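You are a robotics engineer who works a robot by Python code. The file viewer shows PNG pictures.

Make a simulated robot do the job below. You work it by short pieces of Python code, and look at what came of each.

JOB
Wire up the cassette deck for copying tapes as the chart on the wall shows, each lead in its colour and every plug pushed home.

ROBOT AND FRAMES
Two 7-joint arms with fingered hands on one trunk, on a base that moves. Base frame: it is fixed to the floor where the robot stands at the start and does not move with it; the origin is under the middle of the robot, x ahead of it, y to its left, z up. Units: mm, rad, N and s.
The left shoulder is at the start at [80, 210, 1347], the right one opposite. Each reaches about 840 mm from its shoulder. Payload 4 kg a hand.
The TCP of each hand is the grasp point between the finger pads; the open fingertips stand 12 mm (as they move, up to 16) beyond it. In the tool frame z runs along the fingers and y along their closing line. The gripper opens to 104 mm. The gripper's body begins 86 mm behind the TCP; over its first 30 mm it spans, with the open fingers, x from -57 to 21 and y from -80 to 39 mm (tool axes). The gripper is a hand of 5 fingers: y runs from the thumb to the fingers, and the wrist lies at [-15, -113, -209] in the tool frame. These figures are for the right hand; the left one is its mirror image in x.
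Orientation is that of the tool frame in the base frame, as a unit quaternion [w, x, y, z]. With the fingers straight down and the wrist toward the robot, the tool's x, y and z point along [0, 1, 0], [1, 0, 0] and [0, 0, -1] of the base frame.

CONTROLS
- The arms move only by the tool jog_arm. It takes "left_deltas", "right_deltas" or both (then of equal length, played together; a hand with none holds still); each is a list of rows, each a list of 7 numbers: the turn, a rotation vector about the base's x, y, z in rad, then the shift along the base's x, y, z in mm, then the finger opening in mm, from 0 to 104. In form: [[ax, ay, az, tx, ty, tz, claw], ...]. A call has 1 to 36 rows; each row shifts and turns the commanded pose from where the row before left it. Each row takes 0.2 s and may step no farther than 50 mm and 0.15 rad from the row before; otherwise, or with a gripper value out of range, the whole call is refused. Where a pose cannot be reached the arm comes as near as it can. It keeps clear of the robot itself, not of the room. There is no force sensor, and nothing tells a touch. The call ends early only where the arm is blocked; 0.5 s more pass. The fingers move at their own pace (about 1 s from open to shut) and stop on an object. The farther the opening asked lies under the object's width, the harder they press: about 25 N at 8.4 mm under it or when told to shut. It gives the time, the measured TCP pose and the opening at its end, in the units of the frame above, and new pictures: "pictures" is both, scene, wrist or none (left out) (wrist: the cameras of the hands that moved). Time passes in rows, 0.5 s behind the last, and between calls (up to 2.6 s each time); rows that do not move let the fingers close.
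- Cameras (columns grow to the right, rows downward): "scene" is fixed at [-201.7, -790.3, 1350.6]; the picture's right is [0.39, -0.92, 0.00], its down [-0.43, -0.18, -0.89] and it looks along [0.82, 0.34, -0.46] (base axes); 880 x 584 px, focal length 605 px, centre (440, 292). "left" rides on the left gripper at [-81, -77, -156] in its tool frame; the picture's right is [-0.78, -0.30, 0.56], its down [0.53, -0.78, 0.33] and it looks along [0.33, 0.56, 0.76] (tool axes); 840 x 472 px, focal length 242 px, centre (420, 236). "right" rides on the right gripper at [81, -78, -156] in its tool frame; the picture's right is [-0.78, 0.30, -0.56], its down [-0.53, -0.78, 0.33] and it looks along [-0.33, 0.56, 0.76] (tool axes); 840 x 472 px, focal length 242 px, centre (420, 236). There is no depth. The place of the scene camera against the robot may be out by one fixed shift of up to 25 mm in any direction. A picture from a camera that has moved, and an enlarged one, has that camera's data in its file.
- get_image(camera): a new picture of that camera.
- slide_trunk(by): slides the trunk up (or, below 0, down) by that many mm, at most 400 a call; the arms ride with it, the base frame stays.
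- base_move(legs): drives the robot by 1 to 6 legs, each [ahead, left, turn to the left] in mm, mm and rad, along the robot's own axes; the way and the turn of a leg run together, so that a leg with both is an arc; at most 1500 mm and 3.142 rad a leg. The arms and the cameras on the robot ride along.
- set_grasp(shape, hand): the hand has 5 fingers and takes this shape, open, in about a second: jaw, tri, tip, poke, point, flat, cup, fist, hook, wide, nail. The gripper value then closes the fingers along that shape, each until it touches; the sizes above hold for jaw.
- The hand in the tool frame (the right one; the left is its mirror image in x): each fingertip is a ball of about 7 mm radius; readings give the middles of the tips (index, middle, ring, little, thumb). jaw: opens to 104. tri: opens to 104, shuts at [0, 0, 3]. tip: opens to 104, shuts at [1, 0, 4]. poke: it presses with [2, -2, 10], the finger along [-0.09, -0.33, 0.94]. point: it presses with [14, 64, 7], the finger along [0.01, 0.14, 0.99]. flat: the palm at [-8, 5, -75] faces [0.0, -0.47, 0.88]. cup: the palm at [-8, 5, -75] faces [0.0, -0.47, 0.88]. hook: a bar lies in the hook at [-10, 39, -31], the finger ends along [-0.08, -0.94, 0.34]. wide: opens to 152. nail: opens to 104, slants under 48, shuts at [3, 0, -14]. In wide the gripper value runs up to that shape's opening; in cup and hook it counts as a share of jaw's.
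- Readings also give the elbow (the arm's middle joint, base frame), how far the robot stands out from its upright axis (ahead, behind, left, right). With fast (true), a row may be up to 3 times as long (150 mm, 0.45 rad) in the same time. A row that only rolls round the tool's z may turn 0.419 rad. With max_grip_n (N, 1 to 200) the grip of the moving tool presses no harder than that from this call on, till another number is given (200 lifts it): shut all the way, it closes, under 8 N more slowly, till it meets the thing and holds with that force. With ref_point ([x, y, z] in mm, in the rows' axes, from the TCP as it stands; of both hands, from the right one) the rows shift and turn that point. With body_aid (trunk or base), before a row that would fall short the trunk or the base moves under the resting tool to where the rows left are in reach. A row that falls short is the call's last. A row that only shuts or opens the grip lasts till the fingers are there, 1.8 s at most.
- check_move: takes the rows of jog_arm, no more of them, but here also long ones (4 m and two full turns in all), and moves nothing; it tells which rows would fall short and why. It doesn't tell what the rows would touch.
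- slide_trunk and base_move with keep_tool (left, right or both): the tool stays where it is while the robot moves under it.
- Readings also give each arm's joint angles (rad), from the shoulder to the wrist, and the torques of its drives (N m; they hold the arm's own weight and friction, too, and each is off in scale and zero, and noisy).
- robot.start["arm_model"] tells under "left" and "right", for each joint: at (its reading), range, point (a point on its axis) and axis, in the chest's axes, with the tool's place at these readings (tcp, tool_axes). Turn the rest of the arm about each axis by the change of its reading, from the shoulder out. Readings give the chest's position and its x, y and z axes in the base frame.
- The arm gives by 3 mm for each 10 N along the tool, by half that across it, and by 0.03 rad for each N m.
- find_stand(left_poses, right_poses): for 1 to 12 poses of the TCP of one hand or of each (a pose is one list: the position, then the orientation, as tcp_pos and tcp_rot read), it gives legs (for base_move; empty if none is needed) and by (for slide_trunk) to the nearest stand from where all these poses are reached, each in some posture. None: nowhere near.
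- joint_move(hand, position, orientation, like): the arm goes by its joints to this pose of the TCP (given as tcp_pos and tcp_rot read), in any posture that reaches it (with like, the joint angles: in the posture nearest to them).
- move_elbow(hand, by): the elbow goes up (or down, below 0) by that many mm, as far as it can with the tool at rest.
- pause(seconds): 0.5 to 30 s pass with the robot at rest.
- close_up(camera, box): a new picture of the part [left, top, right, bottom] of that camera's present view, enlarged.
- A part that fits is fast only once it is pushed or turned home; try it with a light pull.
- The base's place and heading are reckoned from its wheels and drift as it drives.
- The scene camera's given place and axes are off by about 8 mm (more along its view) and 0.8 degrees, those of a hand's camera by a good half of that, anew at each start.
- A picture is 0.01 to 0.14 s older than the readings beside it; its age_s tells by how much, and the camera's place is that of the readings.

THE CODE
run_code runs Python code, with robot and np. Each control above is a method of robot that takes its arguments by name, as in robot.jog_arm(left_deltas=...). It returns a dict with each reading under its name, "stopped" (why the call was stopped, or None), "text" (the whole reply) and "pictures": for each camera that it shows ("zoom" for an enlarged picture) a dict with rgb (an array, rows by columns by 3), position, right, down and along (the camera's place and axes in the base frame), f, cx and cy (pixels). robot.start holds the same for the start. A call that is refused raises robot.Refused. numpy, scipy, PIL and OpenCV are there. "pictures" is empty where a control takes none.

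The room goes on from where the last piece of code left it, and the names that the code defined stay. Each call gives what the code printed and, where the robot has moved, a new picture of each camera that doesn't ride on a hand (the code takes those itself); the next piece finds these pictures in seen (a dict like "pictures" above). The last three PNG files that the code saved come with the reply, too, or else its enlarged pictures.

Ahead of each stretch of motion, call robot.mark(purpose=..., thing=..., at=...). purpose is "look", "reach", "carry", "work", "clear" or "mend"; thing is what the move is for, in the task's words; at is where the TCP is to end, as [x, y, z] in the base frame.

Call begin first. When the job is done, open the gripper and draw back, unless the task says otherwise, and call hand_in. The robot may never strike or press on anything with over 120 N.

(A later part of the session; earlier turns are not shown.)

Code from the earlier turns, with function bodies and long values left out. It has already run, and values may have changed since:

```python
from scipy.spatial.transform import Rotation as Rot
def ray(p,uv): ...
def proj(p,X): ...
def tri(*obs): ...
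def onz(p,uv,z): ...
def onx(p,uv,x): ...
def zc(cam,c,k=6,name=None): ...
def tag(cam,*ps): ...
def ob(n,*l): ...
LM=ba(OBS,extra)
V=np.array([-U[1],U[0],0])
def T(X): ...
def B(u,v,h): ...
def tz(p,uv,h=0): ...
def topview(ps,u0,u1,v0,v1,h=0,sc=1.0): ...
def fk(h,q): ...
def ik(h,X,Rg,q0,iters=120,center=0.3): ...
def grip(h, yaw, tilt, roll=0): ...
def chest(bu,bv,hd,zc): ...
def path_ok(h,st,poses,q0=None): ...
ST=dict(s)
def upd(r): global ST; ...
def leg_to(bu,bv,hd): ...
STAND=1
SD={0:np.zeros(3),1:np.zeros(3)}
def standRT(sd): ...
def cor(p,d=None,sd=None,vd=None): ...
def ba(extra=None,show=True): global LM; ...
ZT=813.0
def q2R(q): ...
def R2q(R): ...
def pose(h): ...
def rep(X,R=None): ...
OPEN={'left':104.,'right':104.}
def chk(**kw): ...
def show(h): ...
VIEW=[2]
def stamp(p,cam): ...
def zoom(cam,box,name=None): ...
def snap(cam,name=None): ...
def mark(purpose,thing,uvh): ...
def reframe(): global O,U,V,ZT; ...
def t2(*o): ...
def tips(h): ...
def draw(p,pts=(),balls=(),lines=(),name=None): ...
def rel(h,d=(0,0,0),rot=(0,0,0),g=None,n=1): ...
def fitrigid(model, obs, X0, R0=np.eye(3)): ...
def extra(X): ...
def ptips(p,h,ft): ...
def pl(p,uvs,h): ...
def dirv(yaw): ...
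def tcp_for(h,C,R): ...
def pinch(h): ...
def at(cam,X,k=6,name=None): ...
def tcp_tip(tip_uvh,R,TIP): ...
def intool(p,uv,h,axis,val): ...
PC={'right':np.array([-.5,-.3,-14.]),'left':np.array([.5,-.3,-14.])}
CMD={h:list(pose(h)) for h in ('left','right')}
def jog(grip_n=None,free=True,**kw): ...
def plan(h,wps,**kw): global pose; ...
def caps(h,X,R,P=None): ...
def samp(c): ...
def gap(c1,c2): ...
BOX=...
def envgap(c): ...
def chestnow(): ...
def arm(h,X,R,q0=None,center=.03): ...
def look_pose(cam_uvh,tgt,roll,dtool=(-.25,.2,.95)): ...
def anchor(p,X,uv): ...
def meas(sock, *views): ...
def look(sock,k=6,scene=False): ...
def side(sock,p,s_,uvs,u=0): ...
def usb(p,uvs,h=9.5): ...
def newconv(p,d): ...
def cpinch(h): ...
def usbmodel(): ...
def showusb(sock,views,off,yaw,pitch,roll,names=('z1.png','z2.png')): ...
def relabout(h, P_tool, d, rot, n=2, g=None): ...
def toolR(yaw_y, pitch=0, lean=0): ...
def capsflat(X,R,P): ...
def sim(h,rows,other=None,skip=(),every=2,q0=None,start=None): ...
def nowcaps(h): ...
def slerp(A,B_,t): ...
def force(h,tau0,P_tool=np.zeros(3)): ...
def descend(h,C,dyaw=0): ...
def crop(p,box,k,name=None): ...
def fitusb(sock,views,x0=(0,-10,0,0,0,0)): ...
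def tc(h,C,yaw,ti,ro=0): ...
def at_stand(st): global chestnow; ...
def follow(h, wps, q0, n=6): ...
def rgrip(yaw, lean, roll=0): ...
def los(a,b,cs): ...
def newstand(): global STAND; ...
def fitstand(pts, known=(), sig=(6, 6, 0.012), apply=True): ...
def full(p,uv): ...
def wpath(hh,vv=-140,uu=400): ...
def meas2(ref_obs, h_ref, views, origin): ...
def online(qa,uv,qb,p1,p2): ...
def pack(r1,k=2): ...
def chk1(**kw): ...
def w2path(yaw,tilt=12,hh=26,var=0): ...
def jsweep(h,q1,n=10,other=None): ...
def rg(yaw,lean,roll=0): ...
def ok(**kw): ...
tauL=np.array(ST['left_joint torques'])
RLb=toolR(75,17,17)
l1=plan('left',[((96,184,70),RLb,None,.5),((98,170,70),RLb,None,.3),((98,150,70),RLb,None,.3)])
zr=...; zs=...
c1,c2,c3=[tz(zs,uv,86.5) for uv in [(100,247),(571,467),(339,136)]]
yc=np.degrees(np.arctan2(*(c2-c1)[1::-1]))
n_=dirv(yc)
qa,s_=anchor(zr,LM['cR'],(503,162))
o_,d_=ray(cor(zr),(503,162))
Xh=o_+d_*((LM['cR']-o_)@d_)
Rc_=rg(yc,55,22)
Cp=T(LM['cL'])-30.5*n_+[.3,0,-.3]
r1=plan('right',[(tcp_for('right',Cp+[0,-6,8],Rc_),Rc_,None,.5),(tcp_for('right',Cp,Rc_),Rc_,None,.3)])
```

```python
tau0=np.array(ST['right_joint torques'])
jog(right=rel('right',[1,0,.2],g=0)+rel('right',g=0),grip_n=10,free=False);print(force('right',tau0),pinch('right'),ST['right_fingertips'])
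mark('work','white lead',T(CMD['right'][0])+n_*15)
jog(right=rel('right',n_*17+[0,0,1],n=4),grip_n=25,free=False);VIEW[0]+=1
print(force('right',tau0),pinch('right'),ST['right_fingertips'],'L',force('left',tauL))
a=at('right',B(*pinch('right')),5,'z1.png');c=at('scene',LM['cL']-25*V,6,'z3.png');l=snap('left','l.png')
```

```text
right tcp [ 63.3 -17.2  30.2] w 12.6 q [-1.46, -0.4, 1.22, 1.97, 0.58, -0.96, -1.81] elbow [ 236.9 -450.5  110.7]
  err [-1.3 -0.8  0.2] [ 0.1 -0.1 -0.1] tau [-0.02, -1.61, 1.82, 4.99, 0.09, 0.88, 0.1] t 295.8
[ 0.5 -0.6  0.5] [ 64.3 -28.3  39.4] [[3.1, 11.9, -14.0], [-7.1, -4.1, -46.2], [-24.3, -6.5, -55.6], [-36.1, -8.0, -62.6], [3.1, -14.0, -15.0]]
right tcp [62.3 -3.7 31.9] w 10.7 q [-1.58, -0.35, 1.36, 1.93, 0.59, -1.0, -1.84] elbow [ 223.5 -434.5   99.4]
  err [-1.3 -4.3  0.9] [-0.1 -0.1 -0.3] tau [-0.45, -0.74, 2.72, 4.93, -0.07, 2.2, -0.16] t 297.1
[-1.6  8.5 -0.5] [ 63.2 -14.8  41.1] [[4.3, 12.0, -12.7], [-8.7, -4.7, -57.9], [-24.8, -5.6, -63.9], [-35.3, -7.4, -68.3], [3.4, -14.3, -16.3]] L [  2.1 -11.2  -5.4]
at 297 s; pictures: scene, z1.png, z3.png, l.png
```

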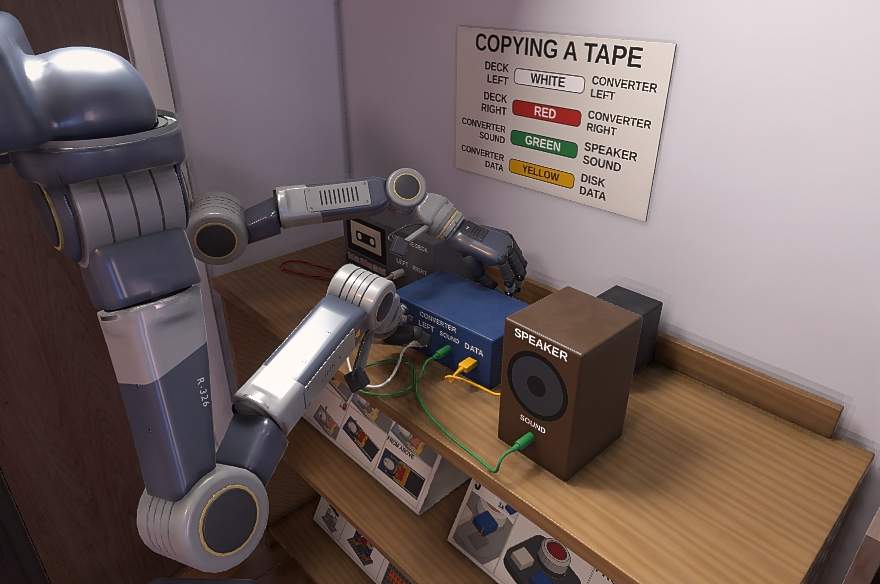

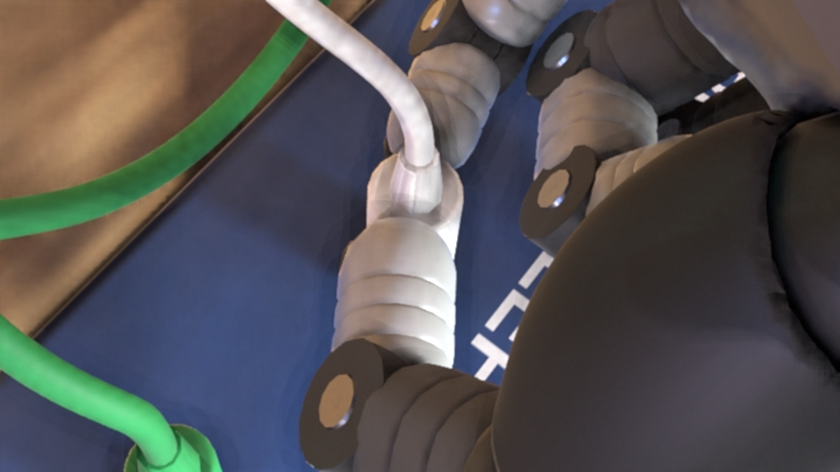

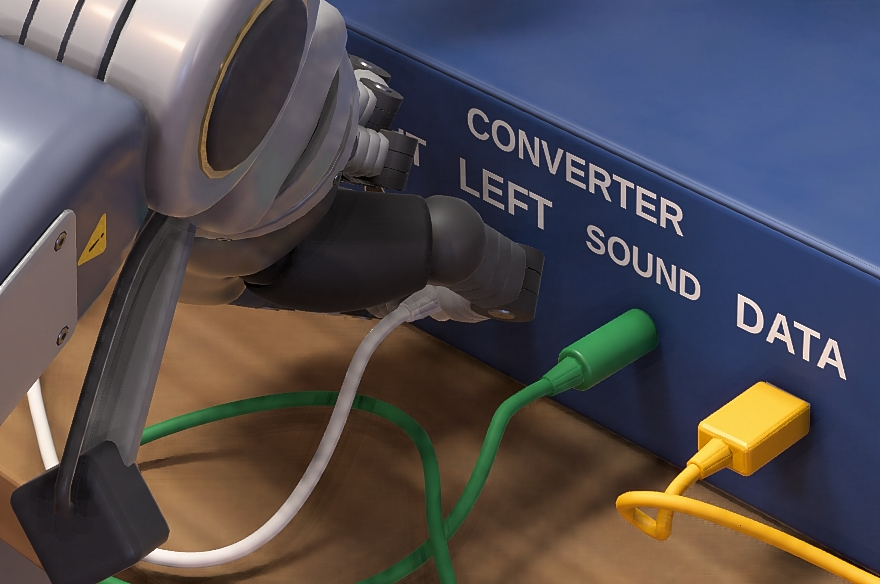

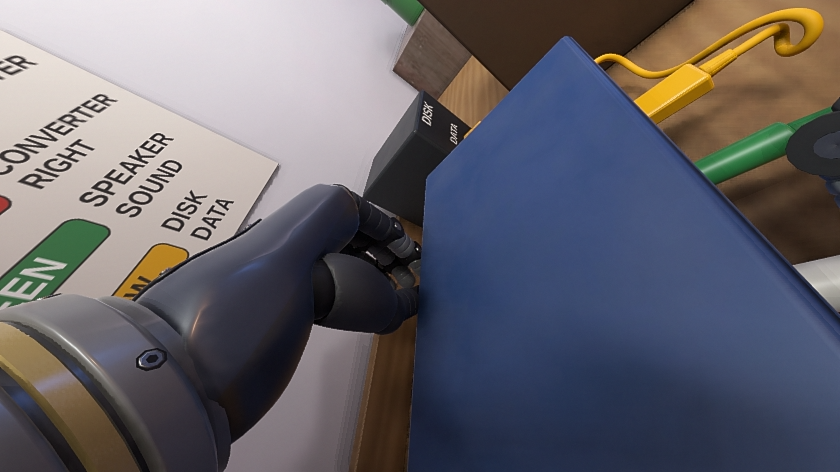

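```python
print((tz(c,(405,315),39.3)-T(LM['cL']))@n_)
jog(right=rel('right',n_*10+[.5,0,.3],n=3),free=False);VIEW[0]+=1
print(force('right',tau0),pinch('right'),ST['right_fingertips'],'L',force('left',tauL))
a=at('right',B(*pinch('right')),5,'z1.png');c=at('scene',LM['cL']-25*V,6,'z3.png');l=zoom('left',[700,180,840,330],'l.png')
```

```text
-39.172815006958146
right tcp [61.3  3.3 32.1] w 11.1 q [-1.66, -0.34, 1.45, 1.9, 0.59, -1.02, -1.85] elbow [ 219.7 -425.9  101.1]
  err [-2.3 -7.3  0.8] [-0.3 -0.1  0. ] tau [0.32, -1.71, 4.62, 5.3, -0.74, 3.77, -0.41] t 298.0
[-0.7 16.9  0.5] [62.3 -7.8 41.4] [[5.2, 12.8, -15.2], [-7.9, -3.1, -58.0], [-24.6, -4.4, -65.8], [-37.0, -6.1, -70.5], [4.8, -13.1, -16.3]] L [  1.6 -12.7  -4.7]
at 298 s; pictures: scene, z1.png, z3.png, l.png
```

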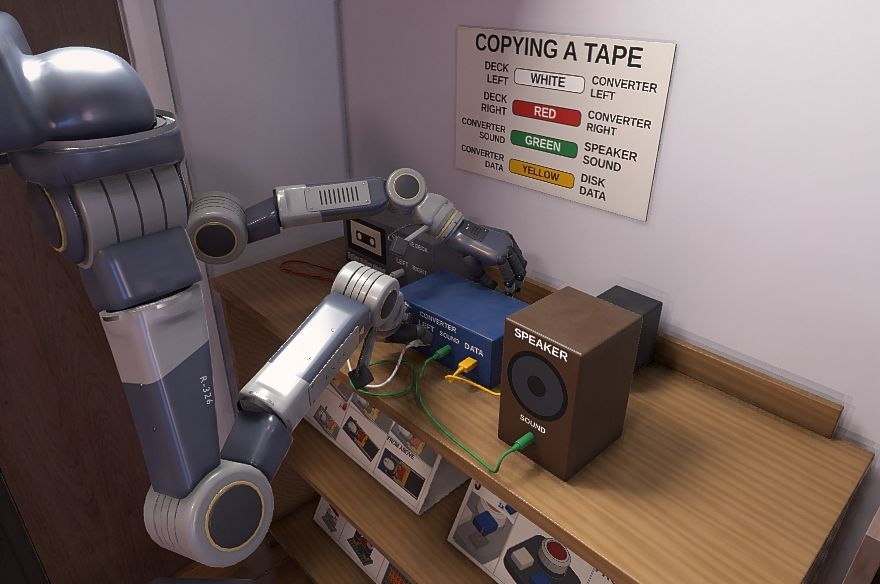

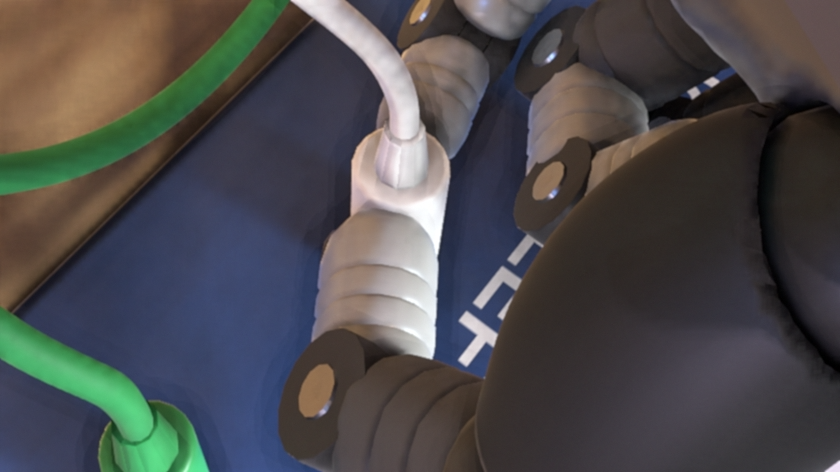

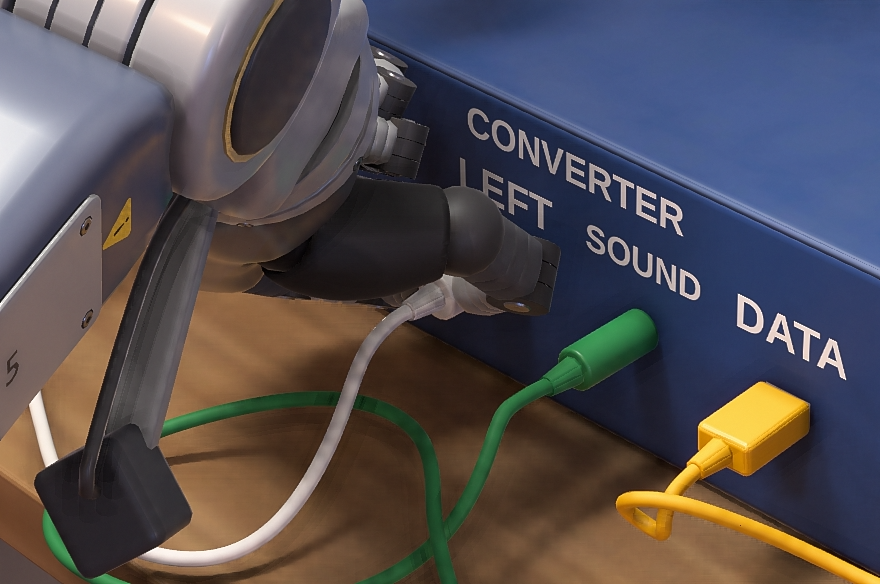

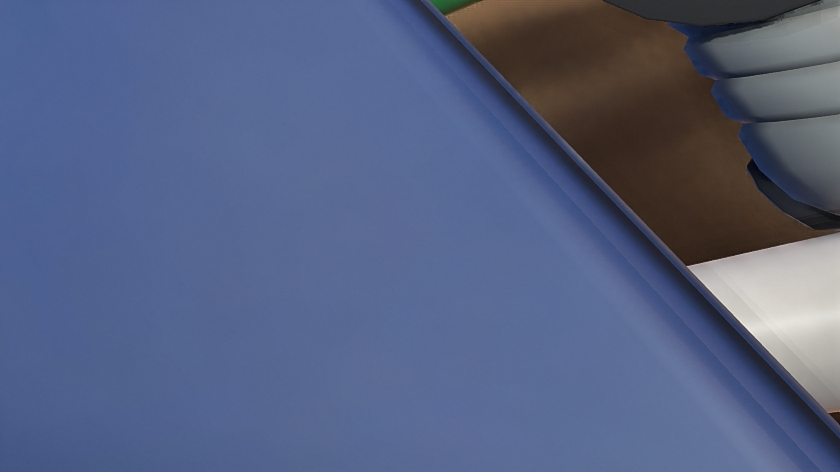

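```python
print((tz(c,(410,311),39.3)-T(LM['cL']))@n_)
jog(right=rel('right',-n_*11.5,n=3),free=False);print(force('right',tau0))
c=at('scene',LM['cL']-25*V,6,'z1.png')
mark('clear','white lead',T(CMD['right'][0])+[0,-25,15])
jog(right=rel('right',n_*3,g=23)+rel('right',g=23),free=False)
jog(right=rel('right',-n_*22+[0,0,14],n=2));VIEW[0]+=1
a=at('right',LM['cL']-15*V,6,'z2.png');c=at('scene',LM['cL']-25*V,6,'z3.png')
```

```text
-36.91176810412175
right tcp [63.3 -1.6 31.2] w 8.7 q [-1.57, -0.35, 1.36, 1.93, 0.59, -1.0, -1.85] elbow [ 221.1 -436.8  101.3]
  err [-0.9 -0.7 -0.1] [ 0.1 -0.2 -0.3] tau [-0.63, -1.82, 2.03, 4.81, 0.35, 0.5, 0.06] t 299.0
[ 0.5 -2.4  0.3]
right tcp [64.5  0.4 32. ] w 20.9 q [-1.59, -0.35, 1.38, 1.92, 0.59, -1.0, -1.85] elbow [ 223.5 -435.9  101.3]
  err [ 0.5 -1.7  0.7] [ 0.2 -0.1 -0.2] tau [-0.03, -1.69, 1.63, 4.92, 0.26, 0.88, 0.07] t 299.9
right tcp [ 64.4 -21.   44.3] w 21.9 q [-1.47, -0.39, 1.25, 2.01, 0.58, -1.02, -1.8] elbow [ 233.6 -445.7  108.7]
  err [-0.9 -1.1 -1. ] [ 0.2 -0.1 -0.2] tau [-0.46, -1.06, 2.01, 4.64, 0.22, 0.85, 0.06] t 301.2
at 301 s; pictures: scene, z1.png, z2.png, z3.png
```

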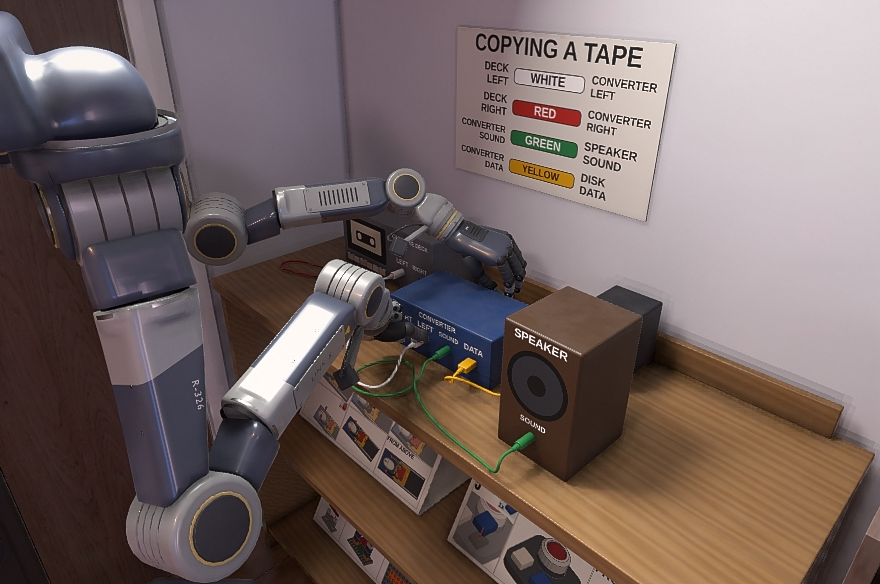

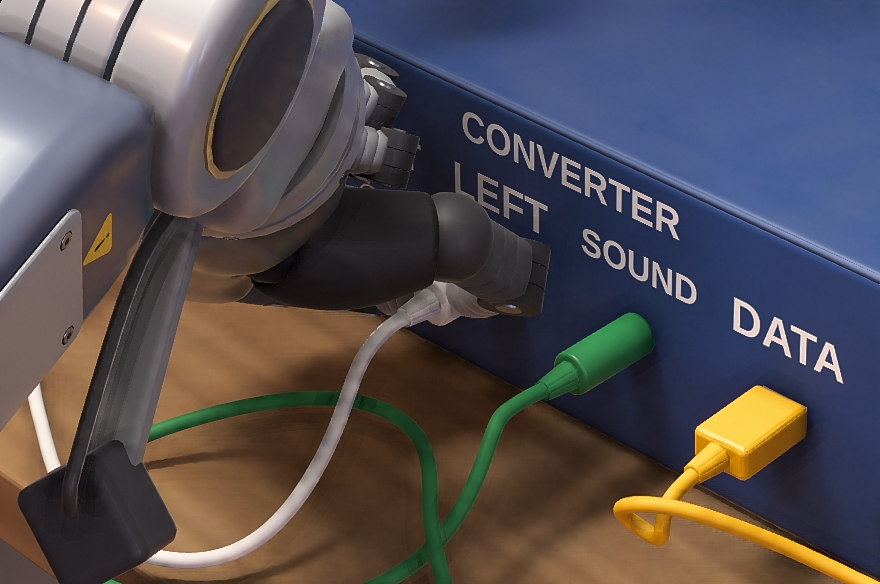

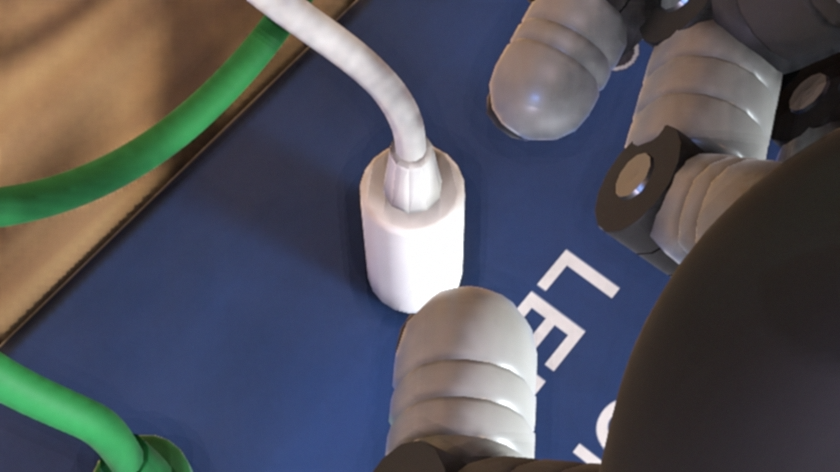

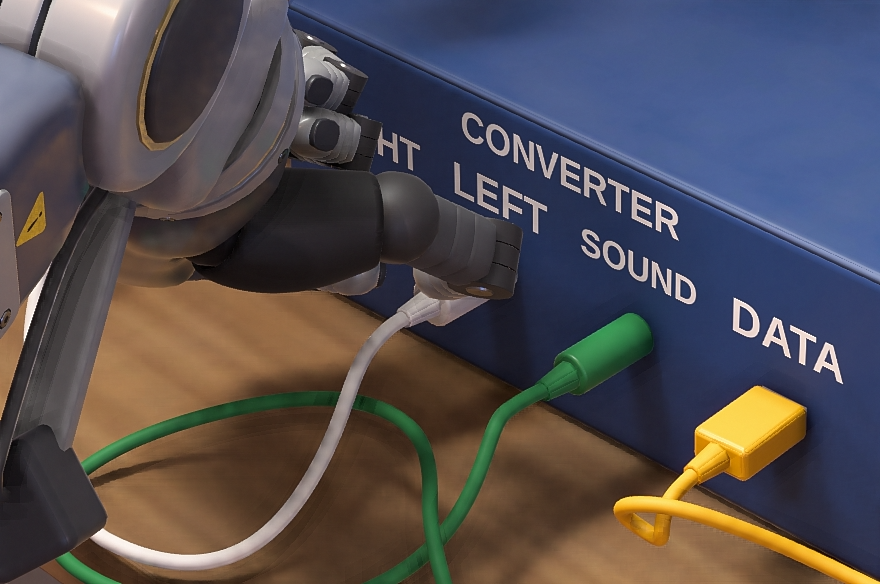

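```python
def sim2(rr,ll,every=1):
    S_=standRT(SD[STAND])[0];st={h:[CMD[h][0].copy(),CMD[h][1].copy(),np.array(ST[h+'_joint angles'])] for h in CMD};gs=[];worst={}
    for i in range(len(rr)):
        cs={}
        for h,rows in (('right',rr),('left',ll)):
            s=st[h];s[0]=s[0]+S_@np.array(rows[i][3:6]);s[1]=Rot.from_rotvec(S_@np.array(rows[i][:3])).as_matrix()@s[1]
            s[2],e,m,P=arm(h,s[0],s[1],q0=s[2],center=.02);cs[h]=caps(h,s[0],s[1],P)
            if i>=2:
                for k,v in envgap(cs[h]).items(): worst[h[0]+k]=min(worst.get(h[0]+k,1e9),round(v))
        gs.append(round(gap(cs['left'],cs['right'])))
    print('arm gaps',gs,{k:v for k,v in worst.items() if v<45},{h:st[h][2].round(1).tolist() for h in st})
CMD['left']=list(pose('left'))
zs=zoom('scene',[265,245,412,310],'z1.png')
Rr=grip('left',-73,14)
l1=plan('left',[((95,163,80),None,None,.4),((70,150,150),None,None),((-100,70,190),toolR(35,8,0),None),((-245,35,95),Rr,None)])
Ro=rg(-5,28,-12)
r1=plan('right',[(tcp_for('right',(70,-55,95),rg(0,48,12)),rg(0,48,12),None,.5),(tcp_for('right',(110,0,135),rg(-3,35,-3)),rg(-3,35,-3),None),(tcp_for('right',(115,55,140),Ro),Ro,None)],n=len(l1))
print(len(l1),len(r1),ok(right=r1,left=l1));sim2(r1,l1)
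```

```text
18 18 True
arm gaps [51, 60, 86, 104, 111, 121, 132, 142, 150, 159, 172, 184, 197, 211, 224, 235, 244, 248] {'rtable': 39, 'rconv': 3, 'rspk': 10, 'lconv': 28} {'left': [-0.1, 0.4, 0.1, 1.8, -0.1, -1.5, 0.4], 'right': [-1.8, -1.1, 1.7, 1.5, 1.8, -0.9, -1.5]}
at 301 s; pictures: scene, z1.png
```

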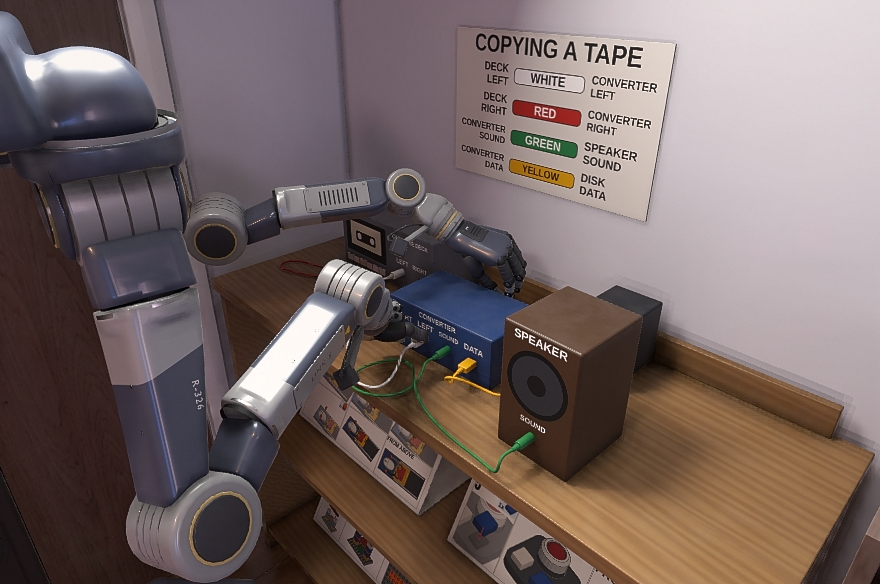

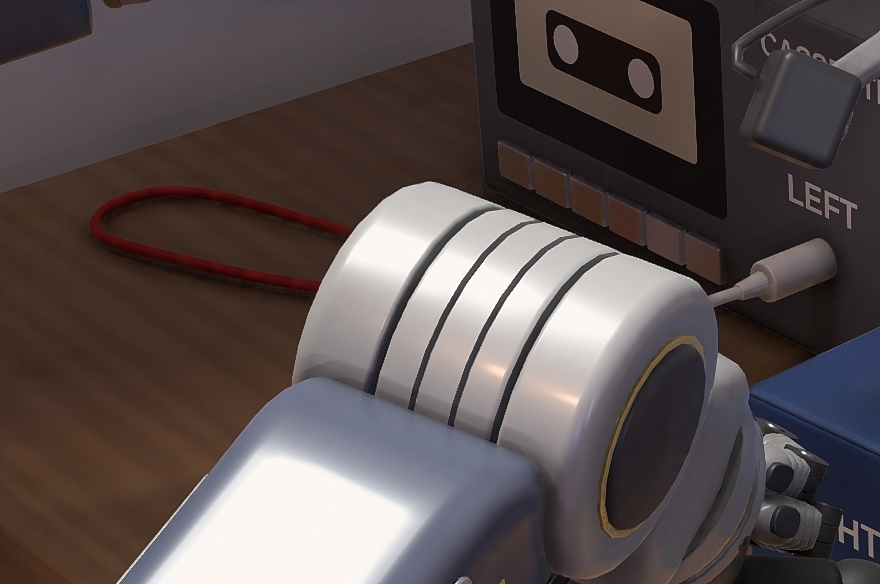

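```python
import inspect
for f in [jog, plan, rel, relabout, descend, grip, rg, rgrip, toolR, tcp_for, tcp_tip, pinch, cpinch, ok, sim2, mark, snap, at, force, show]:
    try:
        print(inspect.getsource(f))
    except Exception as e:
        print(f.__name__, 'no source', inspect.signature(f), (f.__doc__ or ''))
show()
```

```text
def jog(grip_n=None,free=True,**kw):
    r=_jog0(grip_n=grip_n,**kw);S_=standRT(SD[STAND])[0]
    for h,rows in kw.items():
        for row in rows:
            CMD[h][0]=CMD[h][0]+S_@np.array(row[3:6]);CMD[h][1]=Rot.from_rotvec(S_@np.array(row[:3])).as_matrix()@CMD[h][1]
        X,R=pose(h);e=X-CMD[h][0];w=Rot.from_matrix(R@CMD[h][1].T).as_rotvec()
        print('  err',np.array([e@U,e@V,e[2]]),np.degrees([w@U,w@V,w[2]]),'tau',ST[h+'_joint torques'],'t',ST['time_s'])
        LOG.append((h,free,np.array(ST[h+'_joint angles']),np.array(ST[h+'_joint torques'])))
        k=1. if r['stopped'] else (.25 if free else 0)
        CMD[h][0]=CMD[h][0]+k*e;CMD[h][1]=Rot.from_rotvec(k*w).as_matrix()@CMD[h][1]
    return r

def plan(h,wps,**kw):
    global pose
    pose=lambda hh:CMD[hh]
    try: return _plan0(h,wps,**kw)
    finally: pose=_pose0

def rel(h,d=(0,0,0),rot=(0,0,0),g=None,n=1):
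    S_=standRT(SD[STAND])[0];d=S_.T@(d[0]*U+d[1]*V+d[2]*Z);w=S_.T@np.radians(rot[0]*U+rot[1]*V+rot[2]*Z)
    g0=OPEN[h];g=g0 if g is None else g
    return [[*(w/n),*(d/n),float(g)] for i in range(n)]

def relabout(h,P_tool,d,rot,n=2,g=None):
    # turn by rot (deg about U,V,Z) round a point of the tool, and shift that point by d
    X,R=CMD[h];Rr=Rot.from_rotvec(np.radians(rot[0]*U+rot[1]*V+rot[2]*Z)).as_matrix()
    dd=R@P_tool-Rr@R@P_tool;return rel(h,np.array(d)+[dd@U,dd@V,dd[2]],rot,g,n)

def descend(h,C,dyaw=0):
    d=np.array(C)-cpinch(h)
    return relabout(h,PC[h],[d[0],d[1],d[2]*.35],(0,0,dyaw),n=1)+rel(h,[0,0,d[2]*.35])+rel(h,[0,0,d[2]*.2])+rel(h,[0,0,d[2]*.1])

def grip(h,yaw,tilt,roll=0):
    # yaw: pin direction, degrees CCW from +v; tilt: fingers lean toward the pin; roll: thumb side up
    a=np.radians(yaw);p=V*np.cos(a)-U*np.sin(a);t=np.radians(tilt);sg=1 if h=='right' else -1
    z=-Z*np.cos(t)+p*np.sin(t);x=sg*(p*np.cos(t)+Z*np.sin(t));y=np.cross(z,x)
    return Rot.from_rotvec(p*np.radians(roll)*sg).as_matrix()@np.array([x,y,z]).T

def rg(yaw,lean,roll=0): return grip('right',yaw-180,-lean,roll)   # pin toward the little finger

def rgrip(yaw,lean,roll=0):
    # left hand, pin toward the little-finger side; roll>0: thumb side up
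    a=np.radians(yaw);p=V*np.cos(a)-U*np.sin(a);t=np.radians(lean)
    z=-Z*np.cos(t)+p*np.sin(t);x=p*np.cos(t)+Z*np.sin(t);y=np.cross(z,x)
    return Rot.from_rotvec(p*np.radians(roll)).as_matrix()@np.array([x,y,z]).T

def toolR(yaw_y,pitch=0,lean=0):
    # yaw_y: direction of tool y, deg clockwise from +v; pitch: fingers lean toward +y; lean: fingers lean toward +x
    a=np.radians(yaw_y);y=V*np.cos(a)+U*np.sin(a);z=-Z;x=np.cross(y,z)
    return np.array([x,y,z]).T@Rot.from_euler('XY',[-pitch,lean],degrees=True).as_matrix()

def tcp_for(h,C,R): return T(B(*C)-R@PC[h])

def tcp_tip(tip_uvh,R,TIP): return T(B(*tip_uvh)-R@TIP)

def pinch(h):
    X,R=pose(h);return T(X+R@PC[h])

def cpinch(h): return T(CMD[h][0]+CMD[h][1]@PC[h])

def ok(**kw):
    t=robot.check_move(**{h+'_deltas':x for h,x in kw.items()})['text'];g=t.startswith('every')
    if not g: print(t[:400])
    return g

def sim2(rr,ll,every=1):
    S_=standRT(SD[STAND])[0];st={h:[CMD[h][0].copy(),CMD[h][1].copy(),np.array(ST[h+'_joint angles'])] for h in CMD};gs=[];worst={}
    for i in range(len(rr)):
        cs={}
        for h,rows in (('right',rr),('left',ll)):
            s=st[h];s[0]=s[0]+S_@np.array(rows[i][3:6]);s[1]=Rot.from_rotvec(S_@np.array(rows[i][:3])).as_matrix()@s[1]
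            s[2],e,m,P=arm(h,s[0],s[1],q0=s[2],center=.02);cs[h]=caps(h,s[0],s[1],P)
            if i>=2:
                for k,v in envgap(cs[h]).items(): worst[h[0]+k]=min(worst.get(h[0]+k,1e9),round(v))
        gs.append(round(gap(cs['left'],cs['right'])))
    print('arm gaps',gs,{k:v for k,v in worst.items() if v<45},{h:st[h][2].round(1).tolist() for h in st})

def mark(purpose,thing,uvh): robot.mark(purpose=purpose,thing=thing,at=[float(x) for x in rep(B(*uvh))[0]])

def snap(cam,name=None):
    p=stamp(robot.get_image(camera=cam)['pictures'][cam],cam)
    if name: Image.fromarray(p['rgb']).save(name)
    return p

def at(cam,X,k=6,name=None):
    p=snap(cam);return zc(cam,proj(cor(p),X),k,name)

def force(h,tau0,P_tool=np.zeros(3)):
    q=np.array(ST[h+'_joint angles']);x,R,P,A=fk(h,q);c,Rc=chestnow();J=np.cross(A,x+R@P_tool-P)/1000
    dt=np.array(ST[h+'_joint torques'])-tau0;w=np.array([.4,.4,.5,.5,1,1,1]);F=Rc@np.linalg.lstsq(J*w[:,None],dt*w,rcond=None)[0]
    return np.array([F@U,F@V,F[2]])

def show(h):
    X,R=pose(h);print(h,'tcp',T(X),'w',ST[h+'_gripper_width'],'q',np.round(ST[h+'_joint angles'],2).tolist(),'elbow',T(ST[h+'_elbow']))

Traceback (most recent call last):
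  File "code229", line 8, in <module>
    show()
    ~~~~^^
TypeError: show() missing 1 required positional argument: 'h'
at 301 s; pictures: none, as the robot has not moved
```

```python
show('left');show('right');print(BOX);print(LM);print(PC,OPEN)
ps=snap('scene','s.png');pl=snap('left','l.png');pr=snap('right','r.png')
```

```text
left tcp [ 96.6 153.2  72.8] w 2.8 q [-0.44, 0.99, -0.13, 0.64, 0.72, -0.8, -1.1] elbow [-207.4 -204.3  201.4]
right tcp [ 64.4 -21.   44.3] w 21.9 q [-1.47, -0.39, 1.25, 2.01, 0.58, -1.02, -1.8] elbow [ 233.6 -445.7  108.7]
{'table': (-456, 636, -124, 270, -900, 0), 'deck': (-338, -63, 131, 260, 0, 122), 'conv': (-29, 193, 1, 135, 0, 88), 'disk': (243, 326, 128, 260, 0, 109), 'spk': (274, 387, -66, 63, 0, 189), 'wall': (-900, 900, 285, 900, -900, 900), 'door': (-900, -535, -900, 900, -900, 900), 'handle': (-540, -480, -360, -215, 160, 220), 'cab': (668, 1000, -60, 300, -900, 200)}
{'cD': array([ 532.5, -551.9,  844.3]), 'cL': array([ 545.9, -459.8,  843.6]), 'cR': array([ 564.3, -412.6,  843.6]), 'cS': array([ 527. , -505.1,  843.6]), 'chA': array([ 760.4, -684.3, 1035.7]), 'chD': array([ 812.5, -573.7, 1155.3]), 'chO': array([ 816.1, -575.1, 1048.9]), 'convTFL': array([ 583.1, -371.8,  892.2]), 'dL': array([ 747.6, -319.5,  843.9]), 'dR': array([ 726.4, -365.8,  844.4]), 'deckK': array([ 716.9, -386.6,  908.2]), 'gr1tip': array([700.8,   3.7, 809.5]), 'gr2tip': array([661.4,  10.4, 809.3]), 'kD': array([ 572.5, -712.8,  844.4]), 'kK': array([ 565.3, -731.1,  895.7]), 'red1tip': array([ 758.6, -239. ,  812. ]), 'red2tip': array([ 714.6, -234.5,  811.7]), 'reelL': array([ 800.9, -195.6,  879. ]), 'reelR': array([ 784.2, -234.3,  879. ]), 'sS': array([ 375.7, -677.6,  844.8]), 'spk': array([ 408.7, -671.7,  922.1]), 'wh1tip': array([ 314.3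, -747. ,  812. ]), 'wh2tip': array([ 299.8, -784.1,  811.7])}
{'right': array([ -0.5,  -3.8, -14. ]), 'left': array([  0.5,  -0.3, -14. ])} {'left': 3.0, 'right': 23.0}
at 301 s; pictures: s.png, l.png, r.png
```

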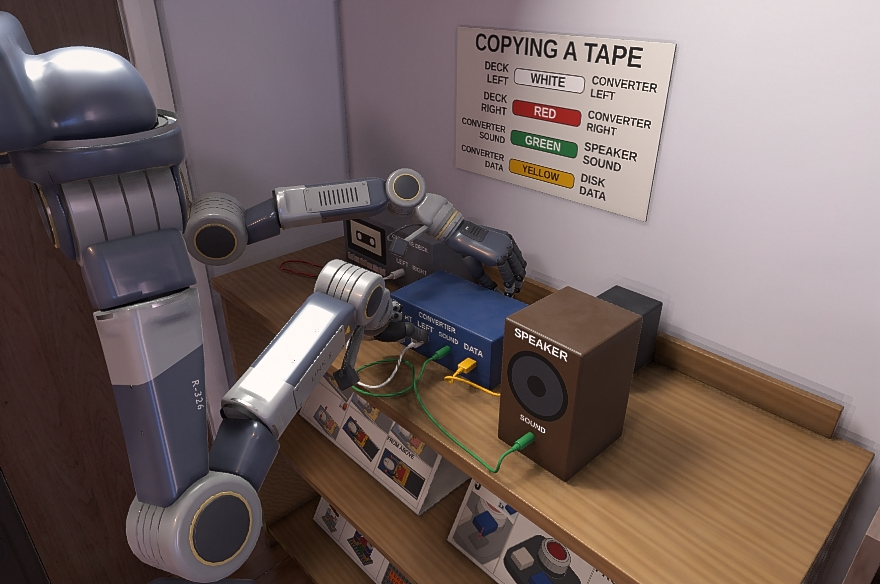

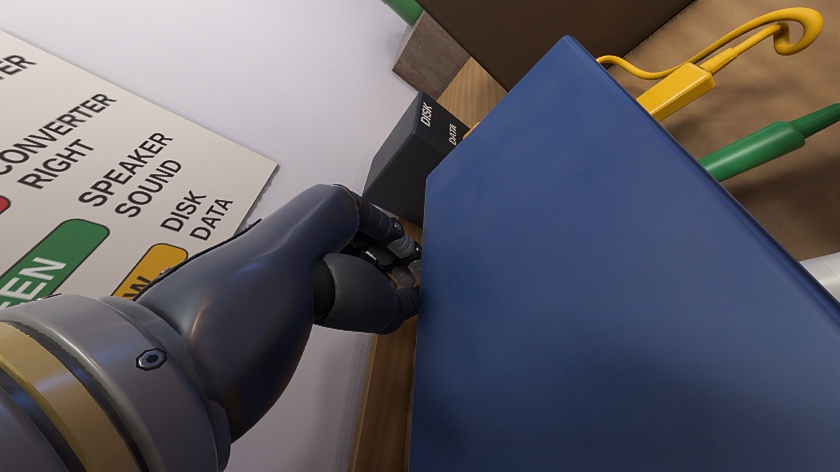

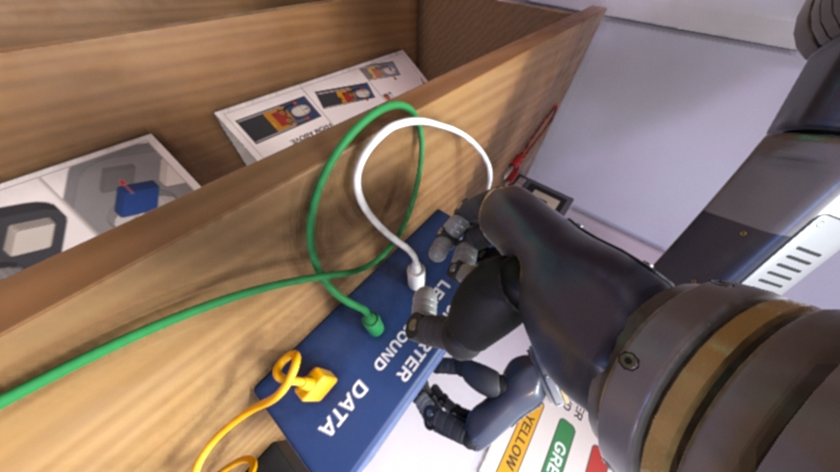

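```python
def trace(h,rows):
    S_=standRT(SD[STAND])[0];X,R=CMD[h][0].copy(),CMD[h][1].copy();out=[]
    for row in rows:
        X=X+S_@np.array(row[3:6]);R=Rot.from_rotvec(S_@np.array(row[:3])).as_matrix()@R;out.append((X,R,row[6]))
    return out
for (Xl,Rl,gl),(Xr,Rr,gr) in zip(trace('left',l1),trace('right',r1)):
    print(T(Xl),round(gl),'|',T(Xr+Rr@PC['right']),round(gr))
sim2(r1,l1)
print(ok(right=r1,left=l1))
```

```text
[ 96.2 158.9  74.1] 3 | [ 66.5 -35.6  56.8] 23
[ 94.8 162.9  82.1] 3 | [ 67.2 -42.   61.5] 23
[ 83.2 156.8 124. ] 3 | [ 67.9 -46.9  66.5] 23
[ 65.3 147.7 153.3] 3 | [ 68.5 -50.5  71.6] 23
[ 41.7 136.1 164.7] 3 | [ 69.  -52.8  77. ] 23
[ 12.  121.9 174.1] 3 | [ 69.5 -54.2  82.5] 23
[-20.7 106.4 181.5] 3 | [ 69.8 -54.9  88.2] 23
[-53.4  91.1 186.6] 3 | [ 70. -55.  94.] 23
[-82.9  77.6 189.4] 3 | [ 71.9 -53.  100.6] 23
[-106.7   67.1  189.8] 3 | [ 77.6 -46.6 108.5] 23
[-128.3   58.6  187. ] 3 | [ 85.7 -37.1 116.6] 23
[-149.5   51.4  180.9] 3 | [ 94.7 -25.6 124.3] 23
[-169.8   45.5  171.5] 3 | [103.1 -13.2 130.6] 23
[-189.2   40.9  159.1] 3 | [109.5  -1.1 134.7] 23
[-207.3   37.6  143.8] 3 | [113.2  11.9 137. ] 23
[-223.9   35.6  125.7] 3 | [114.9  28.2 138.9] 23
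[-238.9   34.9  105.1] 3 | [115.1  46.5 139.9] 23
[-245.   35.   95.] 3 | [115.  55. 140.] 23
arm gaps [51, 60, 86, 104, 111, 121, 132, 142, 150, 159, 172, 184, 197, 211, 224, 235, 244, 248] {'rtable': 39, 'rconv': 3, 'rspk': 10, 'lconv': 28} {'left': [-0.1, 0.4, 0.1, 1.8, -0.1, -1.5, 0.4], 'right': [-1.8, -1.1, 1.7, 1.5, 1.8, -0.9, -1.5]}
True
at 301 s; pictures: scene
```

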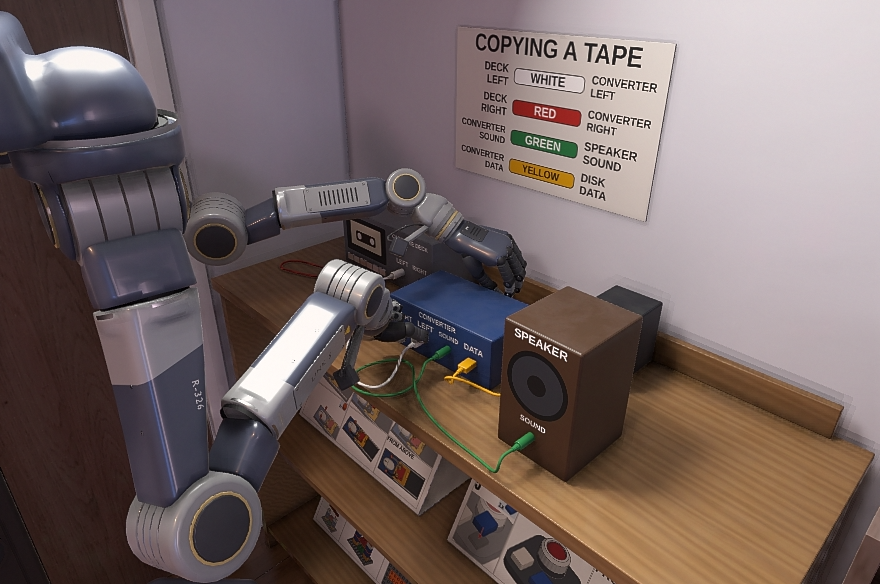

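```python
Ro=rg(-5,28,-12)
for C in [(115,55,140),(100,55,145),(95,50,150),(90,60,150)]:
    r1b=plan('right',[(tcp_for('right',(70,-55,94),rg(0,45,10)),rg(0,45,10),23),(tcp_for('right',(C[0]-12,-15,C[2]-8),rg(-3,35,-3)),rg(-3,35,-3),23),(tcp_for('right',C,Ro),Ro,23)],n=18)
    print(C,len(r1b));sim2(r1b,l1)
    X=B(*tcp_for('right',C,Ro));cam=X+Ro@np.array([81,-78,-156]);print(' cam',T(cam))
    q,e,m,P=arm('right',X,Ro,q0=np.array([-1.8,-1.1,1.7,1.5,1.8,-.9,-1.5]),center=.02);cr=caps('right',X,Ro,P);print(' env',{k:round(v) for k,v in envgap(cr).items() if v<60},m)
    for Cl,Rl in [((14,-45,39.5),grip('left',3.2,14,25)),((13,-15,39.5),grip('left',3.2,14,25)),((50,-110,60),grip('left',-10,14,10))]:
        Xl=B(*tcp_for('left',Cl,Rl));ql,e,m,Pl=arm('left',Xl,Rl,q0=np.array([-.1,.4,.1,1.8,-.1,-1.5,.4]),center=.02);cl=caps('left',Xl,Rl,Pl)
        print('   left',Cl,round(gap(cl,cr)),round(m,2),round(e,3),{k:round(v) for k,v in envgap(cl).items() if v<30},ql.round(1))
```

```text
(115, 55, 140) 18
arm gaps [50, 57, 80, 97, 103, 111, 123, 136, 146, 158, 173, 187, 199, 211, 223, 233, 244, 248] {'rtable': 44, 'rconv': 3, 'rspk': 10, 'lconv': 28} {'left': [-0.1, 0.4, 0.1, 1.8, -0.1, -1.5, 0.4], 'right': [-1.8, -1.1, 1.7, 1.5, 1.8, -0.9, -1.5]}
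 cam [193.3 -91.  209.8]
 env {'conv': 27, 'spk': 10} 0.020000000000000018
   left (14, -45, 39.5) 46 0.14 0.0 {'table': -4, 'conv': 27} [-1.   0.8  0.4  1.2 -0.6 -1.9  2.4]
   left (13, -15, 39.5) 37 0.2 0.0 {'table': -4, 'conv': -3} [-1.   0.8  0.4  1.  -0.6 -1.8  2.3]
   left (50, -110, 60) 39 0.05 0.0 {'table': 19} [-1.3  0.8  0.5  1.1 -0.9 -2.   2.2]
(100, 55, 145) 18
arm gaps [50, 58, 81, 97, 103, 112, 122, 135, 143, 152, 164, 173, 183, 194, 206, 217, 228, 233] {'rtable': 43, 'rconv': 4, 'rspk': 16, 'lconv': 28} {'left': [-0.1, 0.4, 0.1, 1.8, -0.1, -1.5, 0.4], 'right': [-1.8, -1.1, 1.7, 1.6, 1.8, -0.9, -1.4]}
 cam [178.3 -91.  214.8]
 env {'conv': 32, 'spk': 16} 0.020000000000000018
   left (14, -45, 39.5) 32 0.14 0.0 {'table': -4, 'conv': 27} [-1.   0.8  0.4  1.2 -0.6 -1.9  2.4]
   left (13, -15, 39.5) 21 0.2 0.0 {'table': -4, 'conv': -3} [-1.   0.8  0.4  1.  -0.6 -1.8  2.3]
   left (50, -110, 60) 25 0.05 0.0 {'table': 19} [-1.3  0.8  0.5  1.1 -0.9 -2.   2.2]
(95, 50, 150) 18
arm gaps [50, 58, 82, 98, 104, 112, 123, 135, 142, 150, 159, 167, 176, 187, 198, 209, 220, 226] {'rtable': 42, 'rconv': 4, 'rspk': 23, 'lconv': 28} {'left': [-0.1, 0.4, 0.1, 1.8, -0.1, -1.5, 0.4], 'right': [-1.8, -1.1, 1.7, 1.6, 1.8, -0.9, -1.4]}
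 cam [173.3 -96.  219.8]
 env {'conv': 37, 'spk': 23} 0.020000000000000018
   left (14, -45, 39.5) 24 0.14 0.0 {'table': -4, 'conv': 27} [-1.   0.8  0.4  1.2 -0.6 -1.9  2.4]
   left (13, -15, 39.5) 14 0.2 0.0 {'table': -4, 'conv': -3} [-1.   0.8  0.4  1.  -0.6 -1.8  2.3]
   left (50, -110, 60) 20 0.05 0.0 {'table': 19} [-1.3  0.8  0.5  1.1 -0.9 -2.   2.2]
(90, 60, 150) 18
arm gaps [50, 58, 82, 98, 103, 111, 121, 133, 140, 147, 156, 164, 173, 183, 195, 206, 218, 224] {'rtable': 43, 'rconv': 4, 'rspk': 19, 'lconv': 28} {'left': [-0.1, 0.4, 0.1, 1.8, -0.1, -1.5, 0.4], 'right': [-1.8, -1.1, 1.7, 1.6, 1.8, -0.9, -1.4]}
 cam [168.3 -86.  219.8]
 env {'conv': 37, 'spk': 19} 0.020000000000000018
   left (14, -45, 39.5) 25 0.14 0.0 {'table': -4, 'conv': 27} [-1.   0.8  0.4  1.2 -0.6 -1.9  2.4]
   left (13, -15, 39.5) 12 0.2 0.0 {'table': -4, 'conv': -3} [-1.   0.8  0.4  1.  -0.6 -1.8  2.3]
   left (50, -110, 60) 13 0.05 0.0 {'table': 19} [-1.3  0.8  0.5  1.1 -0.9 -2.   2.2]
at 301 s; pictures: none, as the robot has not moved
```

```python
C=(108,52,146)
r1=plan('right',[(tcp_for('right',(70,-55,94),rg(0,45,10)),rg(0,45,10),23),(tcp_for('right',(C[0]-12,-15,C[2]-8),rg(-3,35,-3)),rg(-3,35,-3),23),(tcp_for('right',C,Ro),Ro,23)],n=18)
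sim2(r1,l1)
if ok(right=r1,left=l1):
    mark('reach','red lead plug',(-245,35,95))
    r=jog(right=r1,left=l1);VIEW[0]+=1
    upd(robot.set_grasp(shape='nail',hand='left'));OPEN['left']=104
show('left');show('right')
pl=snap('left','l.png');pr=snap('right','r.png')
```

```text
arm gaps [50, 58, 81, 98, 104, 112, 123, 136, 145, 155, 168, 178, 189, 201, 213, 224, 234, 240] {'rtable': 43, 'rconv': 4, 'rspk': 17, 'lconv': 28} {'left': [-0.1, 0.4, 0.1, 1.8, -0.1, -1.5, 0.4], 'right': [-1.8, -1.1, 1.7, 1.6, 1.8, -0.9, -1.4]}
right tcp [100.9  58.3 133.5] w 21.9 q [0.57, 0.62, -0.34, 1.54, 1.09, -1.6, -1.5] elbow [ 205.  -286.7  125.6]
left tcp [-244.2   31.9   88.8] w 3.9 q [-0.17, 0.37, 0.09, 1.84, -0.07, -1.53, 0.43] elbow [-288.6 -334.    92. ]
  err [-1.3 -0.4 -1. ] [-0.1 -0.  -0. ] tau [-0.32, 10.58, 1.72, 3.82, 0.87, 0.56, 0.04] t 308.8
  err [ 0.8 -3.1 -6.2] [ 0.1  0.2 -0.2] tau [0.03, 7.74, -0.01, 4.48, -0.1, 0.88, 0.08] t 308.8
left tcp [-244.3   31.8   88.7] w 90.0 q [-0.17, 0.37, 0.09, 1.84, -0.07, -1.53, 0.43] elbow [-288.6 -334.    92. ]
right tcp [100.9  58.3 133.5] w 21.9 q [0.57, 0.62, -0.34, 1.54, 1.09, -1.6, -1.5] elbow [ 205.  -286.7  125.6]
at 311 s; pictures: scene, l.png, r.png
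```

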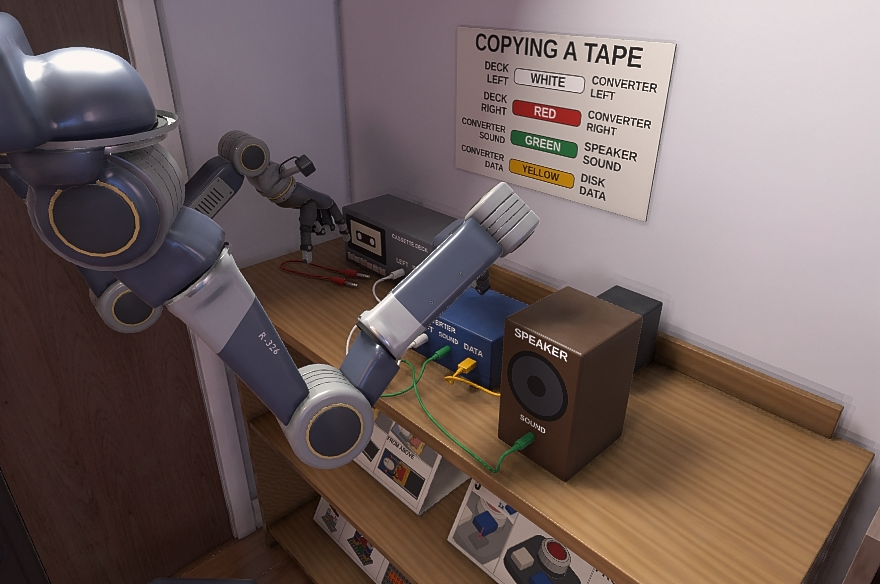

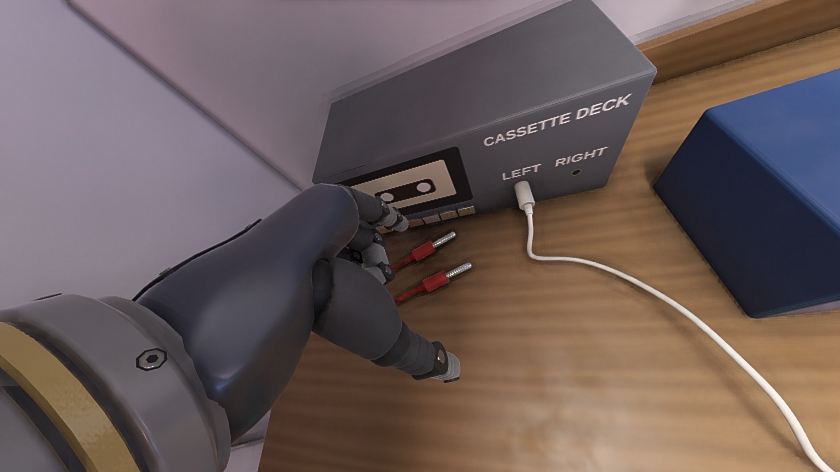

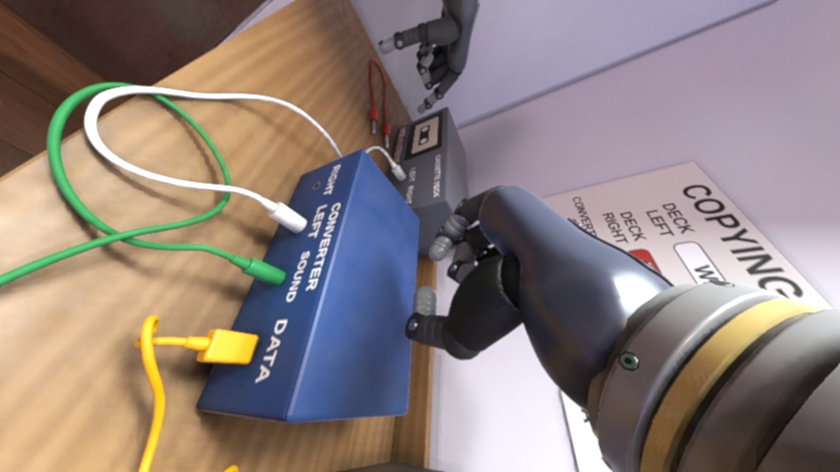

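```python
print(T(chestnow()[0]))
z1=zc('right',(285,225),6,'a.png');z2=zc('left',(430,265),5,'b.png');z3=zc('scene',(430,345),6,'c.png')
```

```text
[ -93.2 -490.9  381.4]
at 314 s; pictures: a.png, b.png, c.png
```

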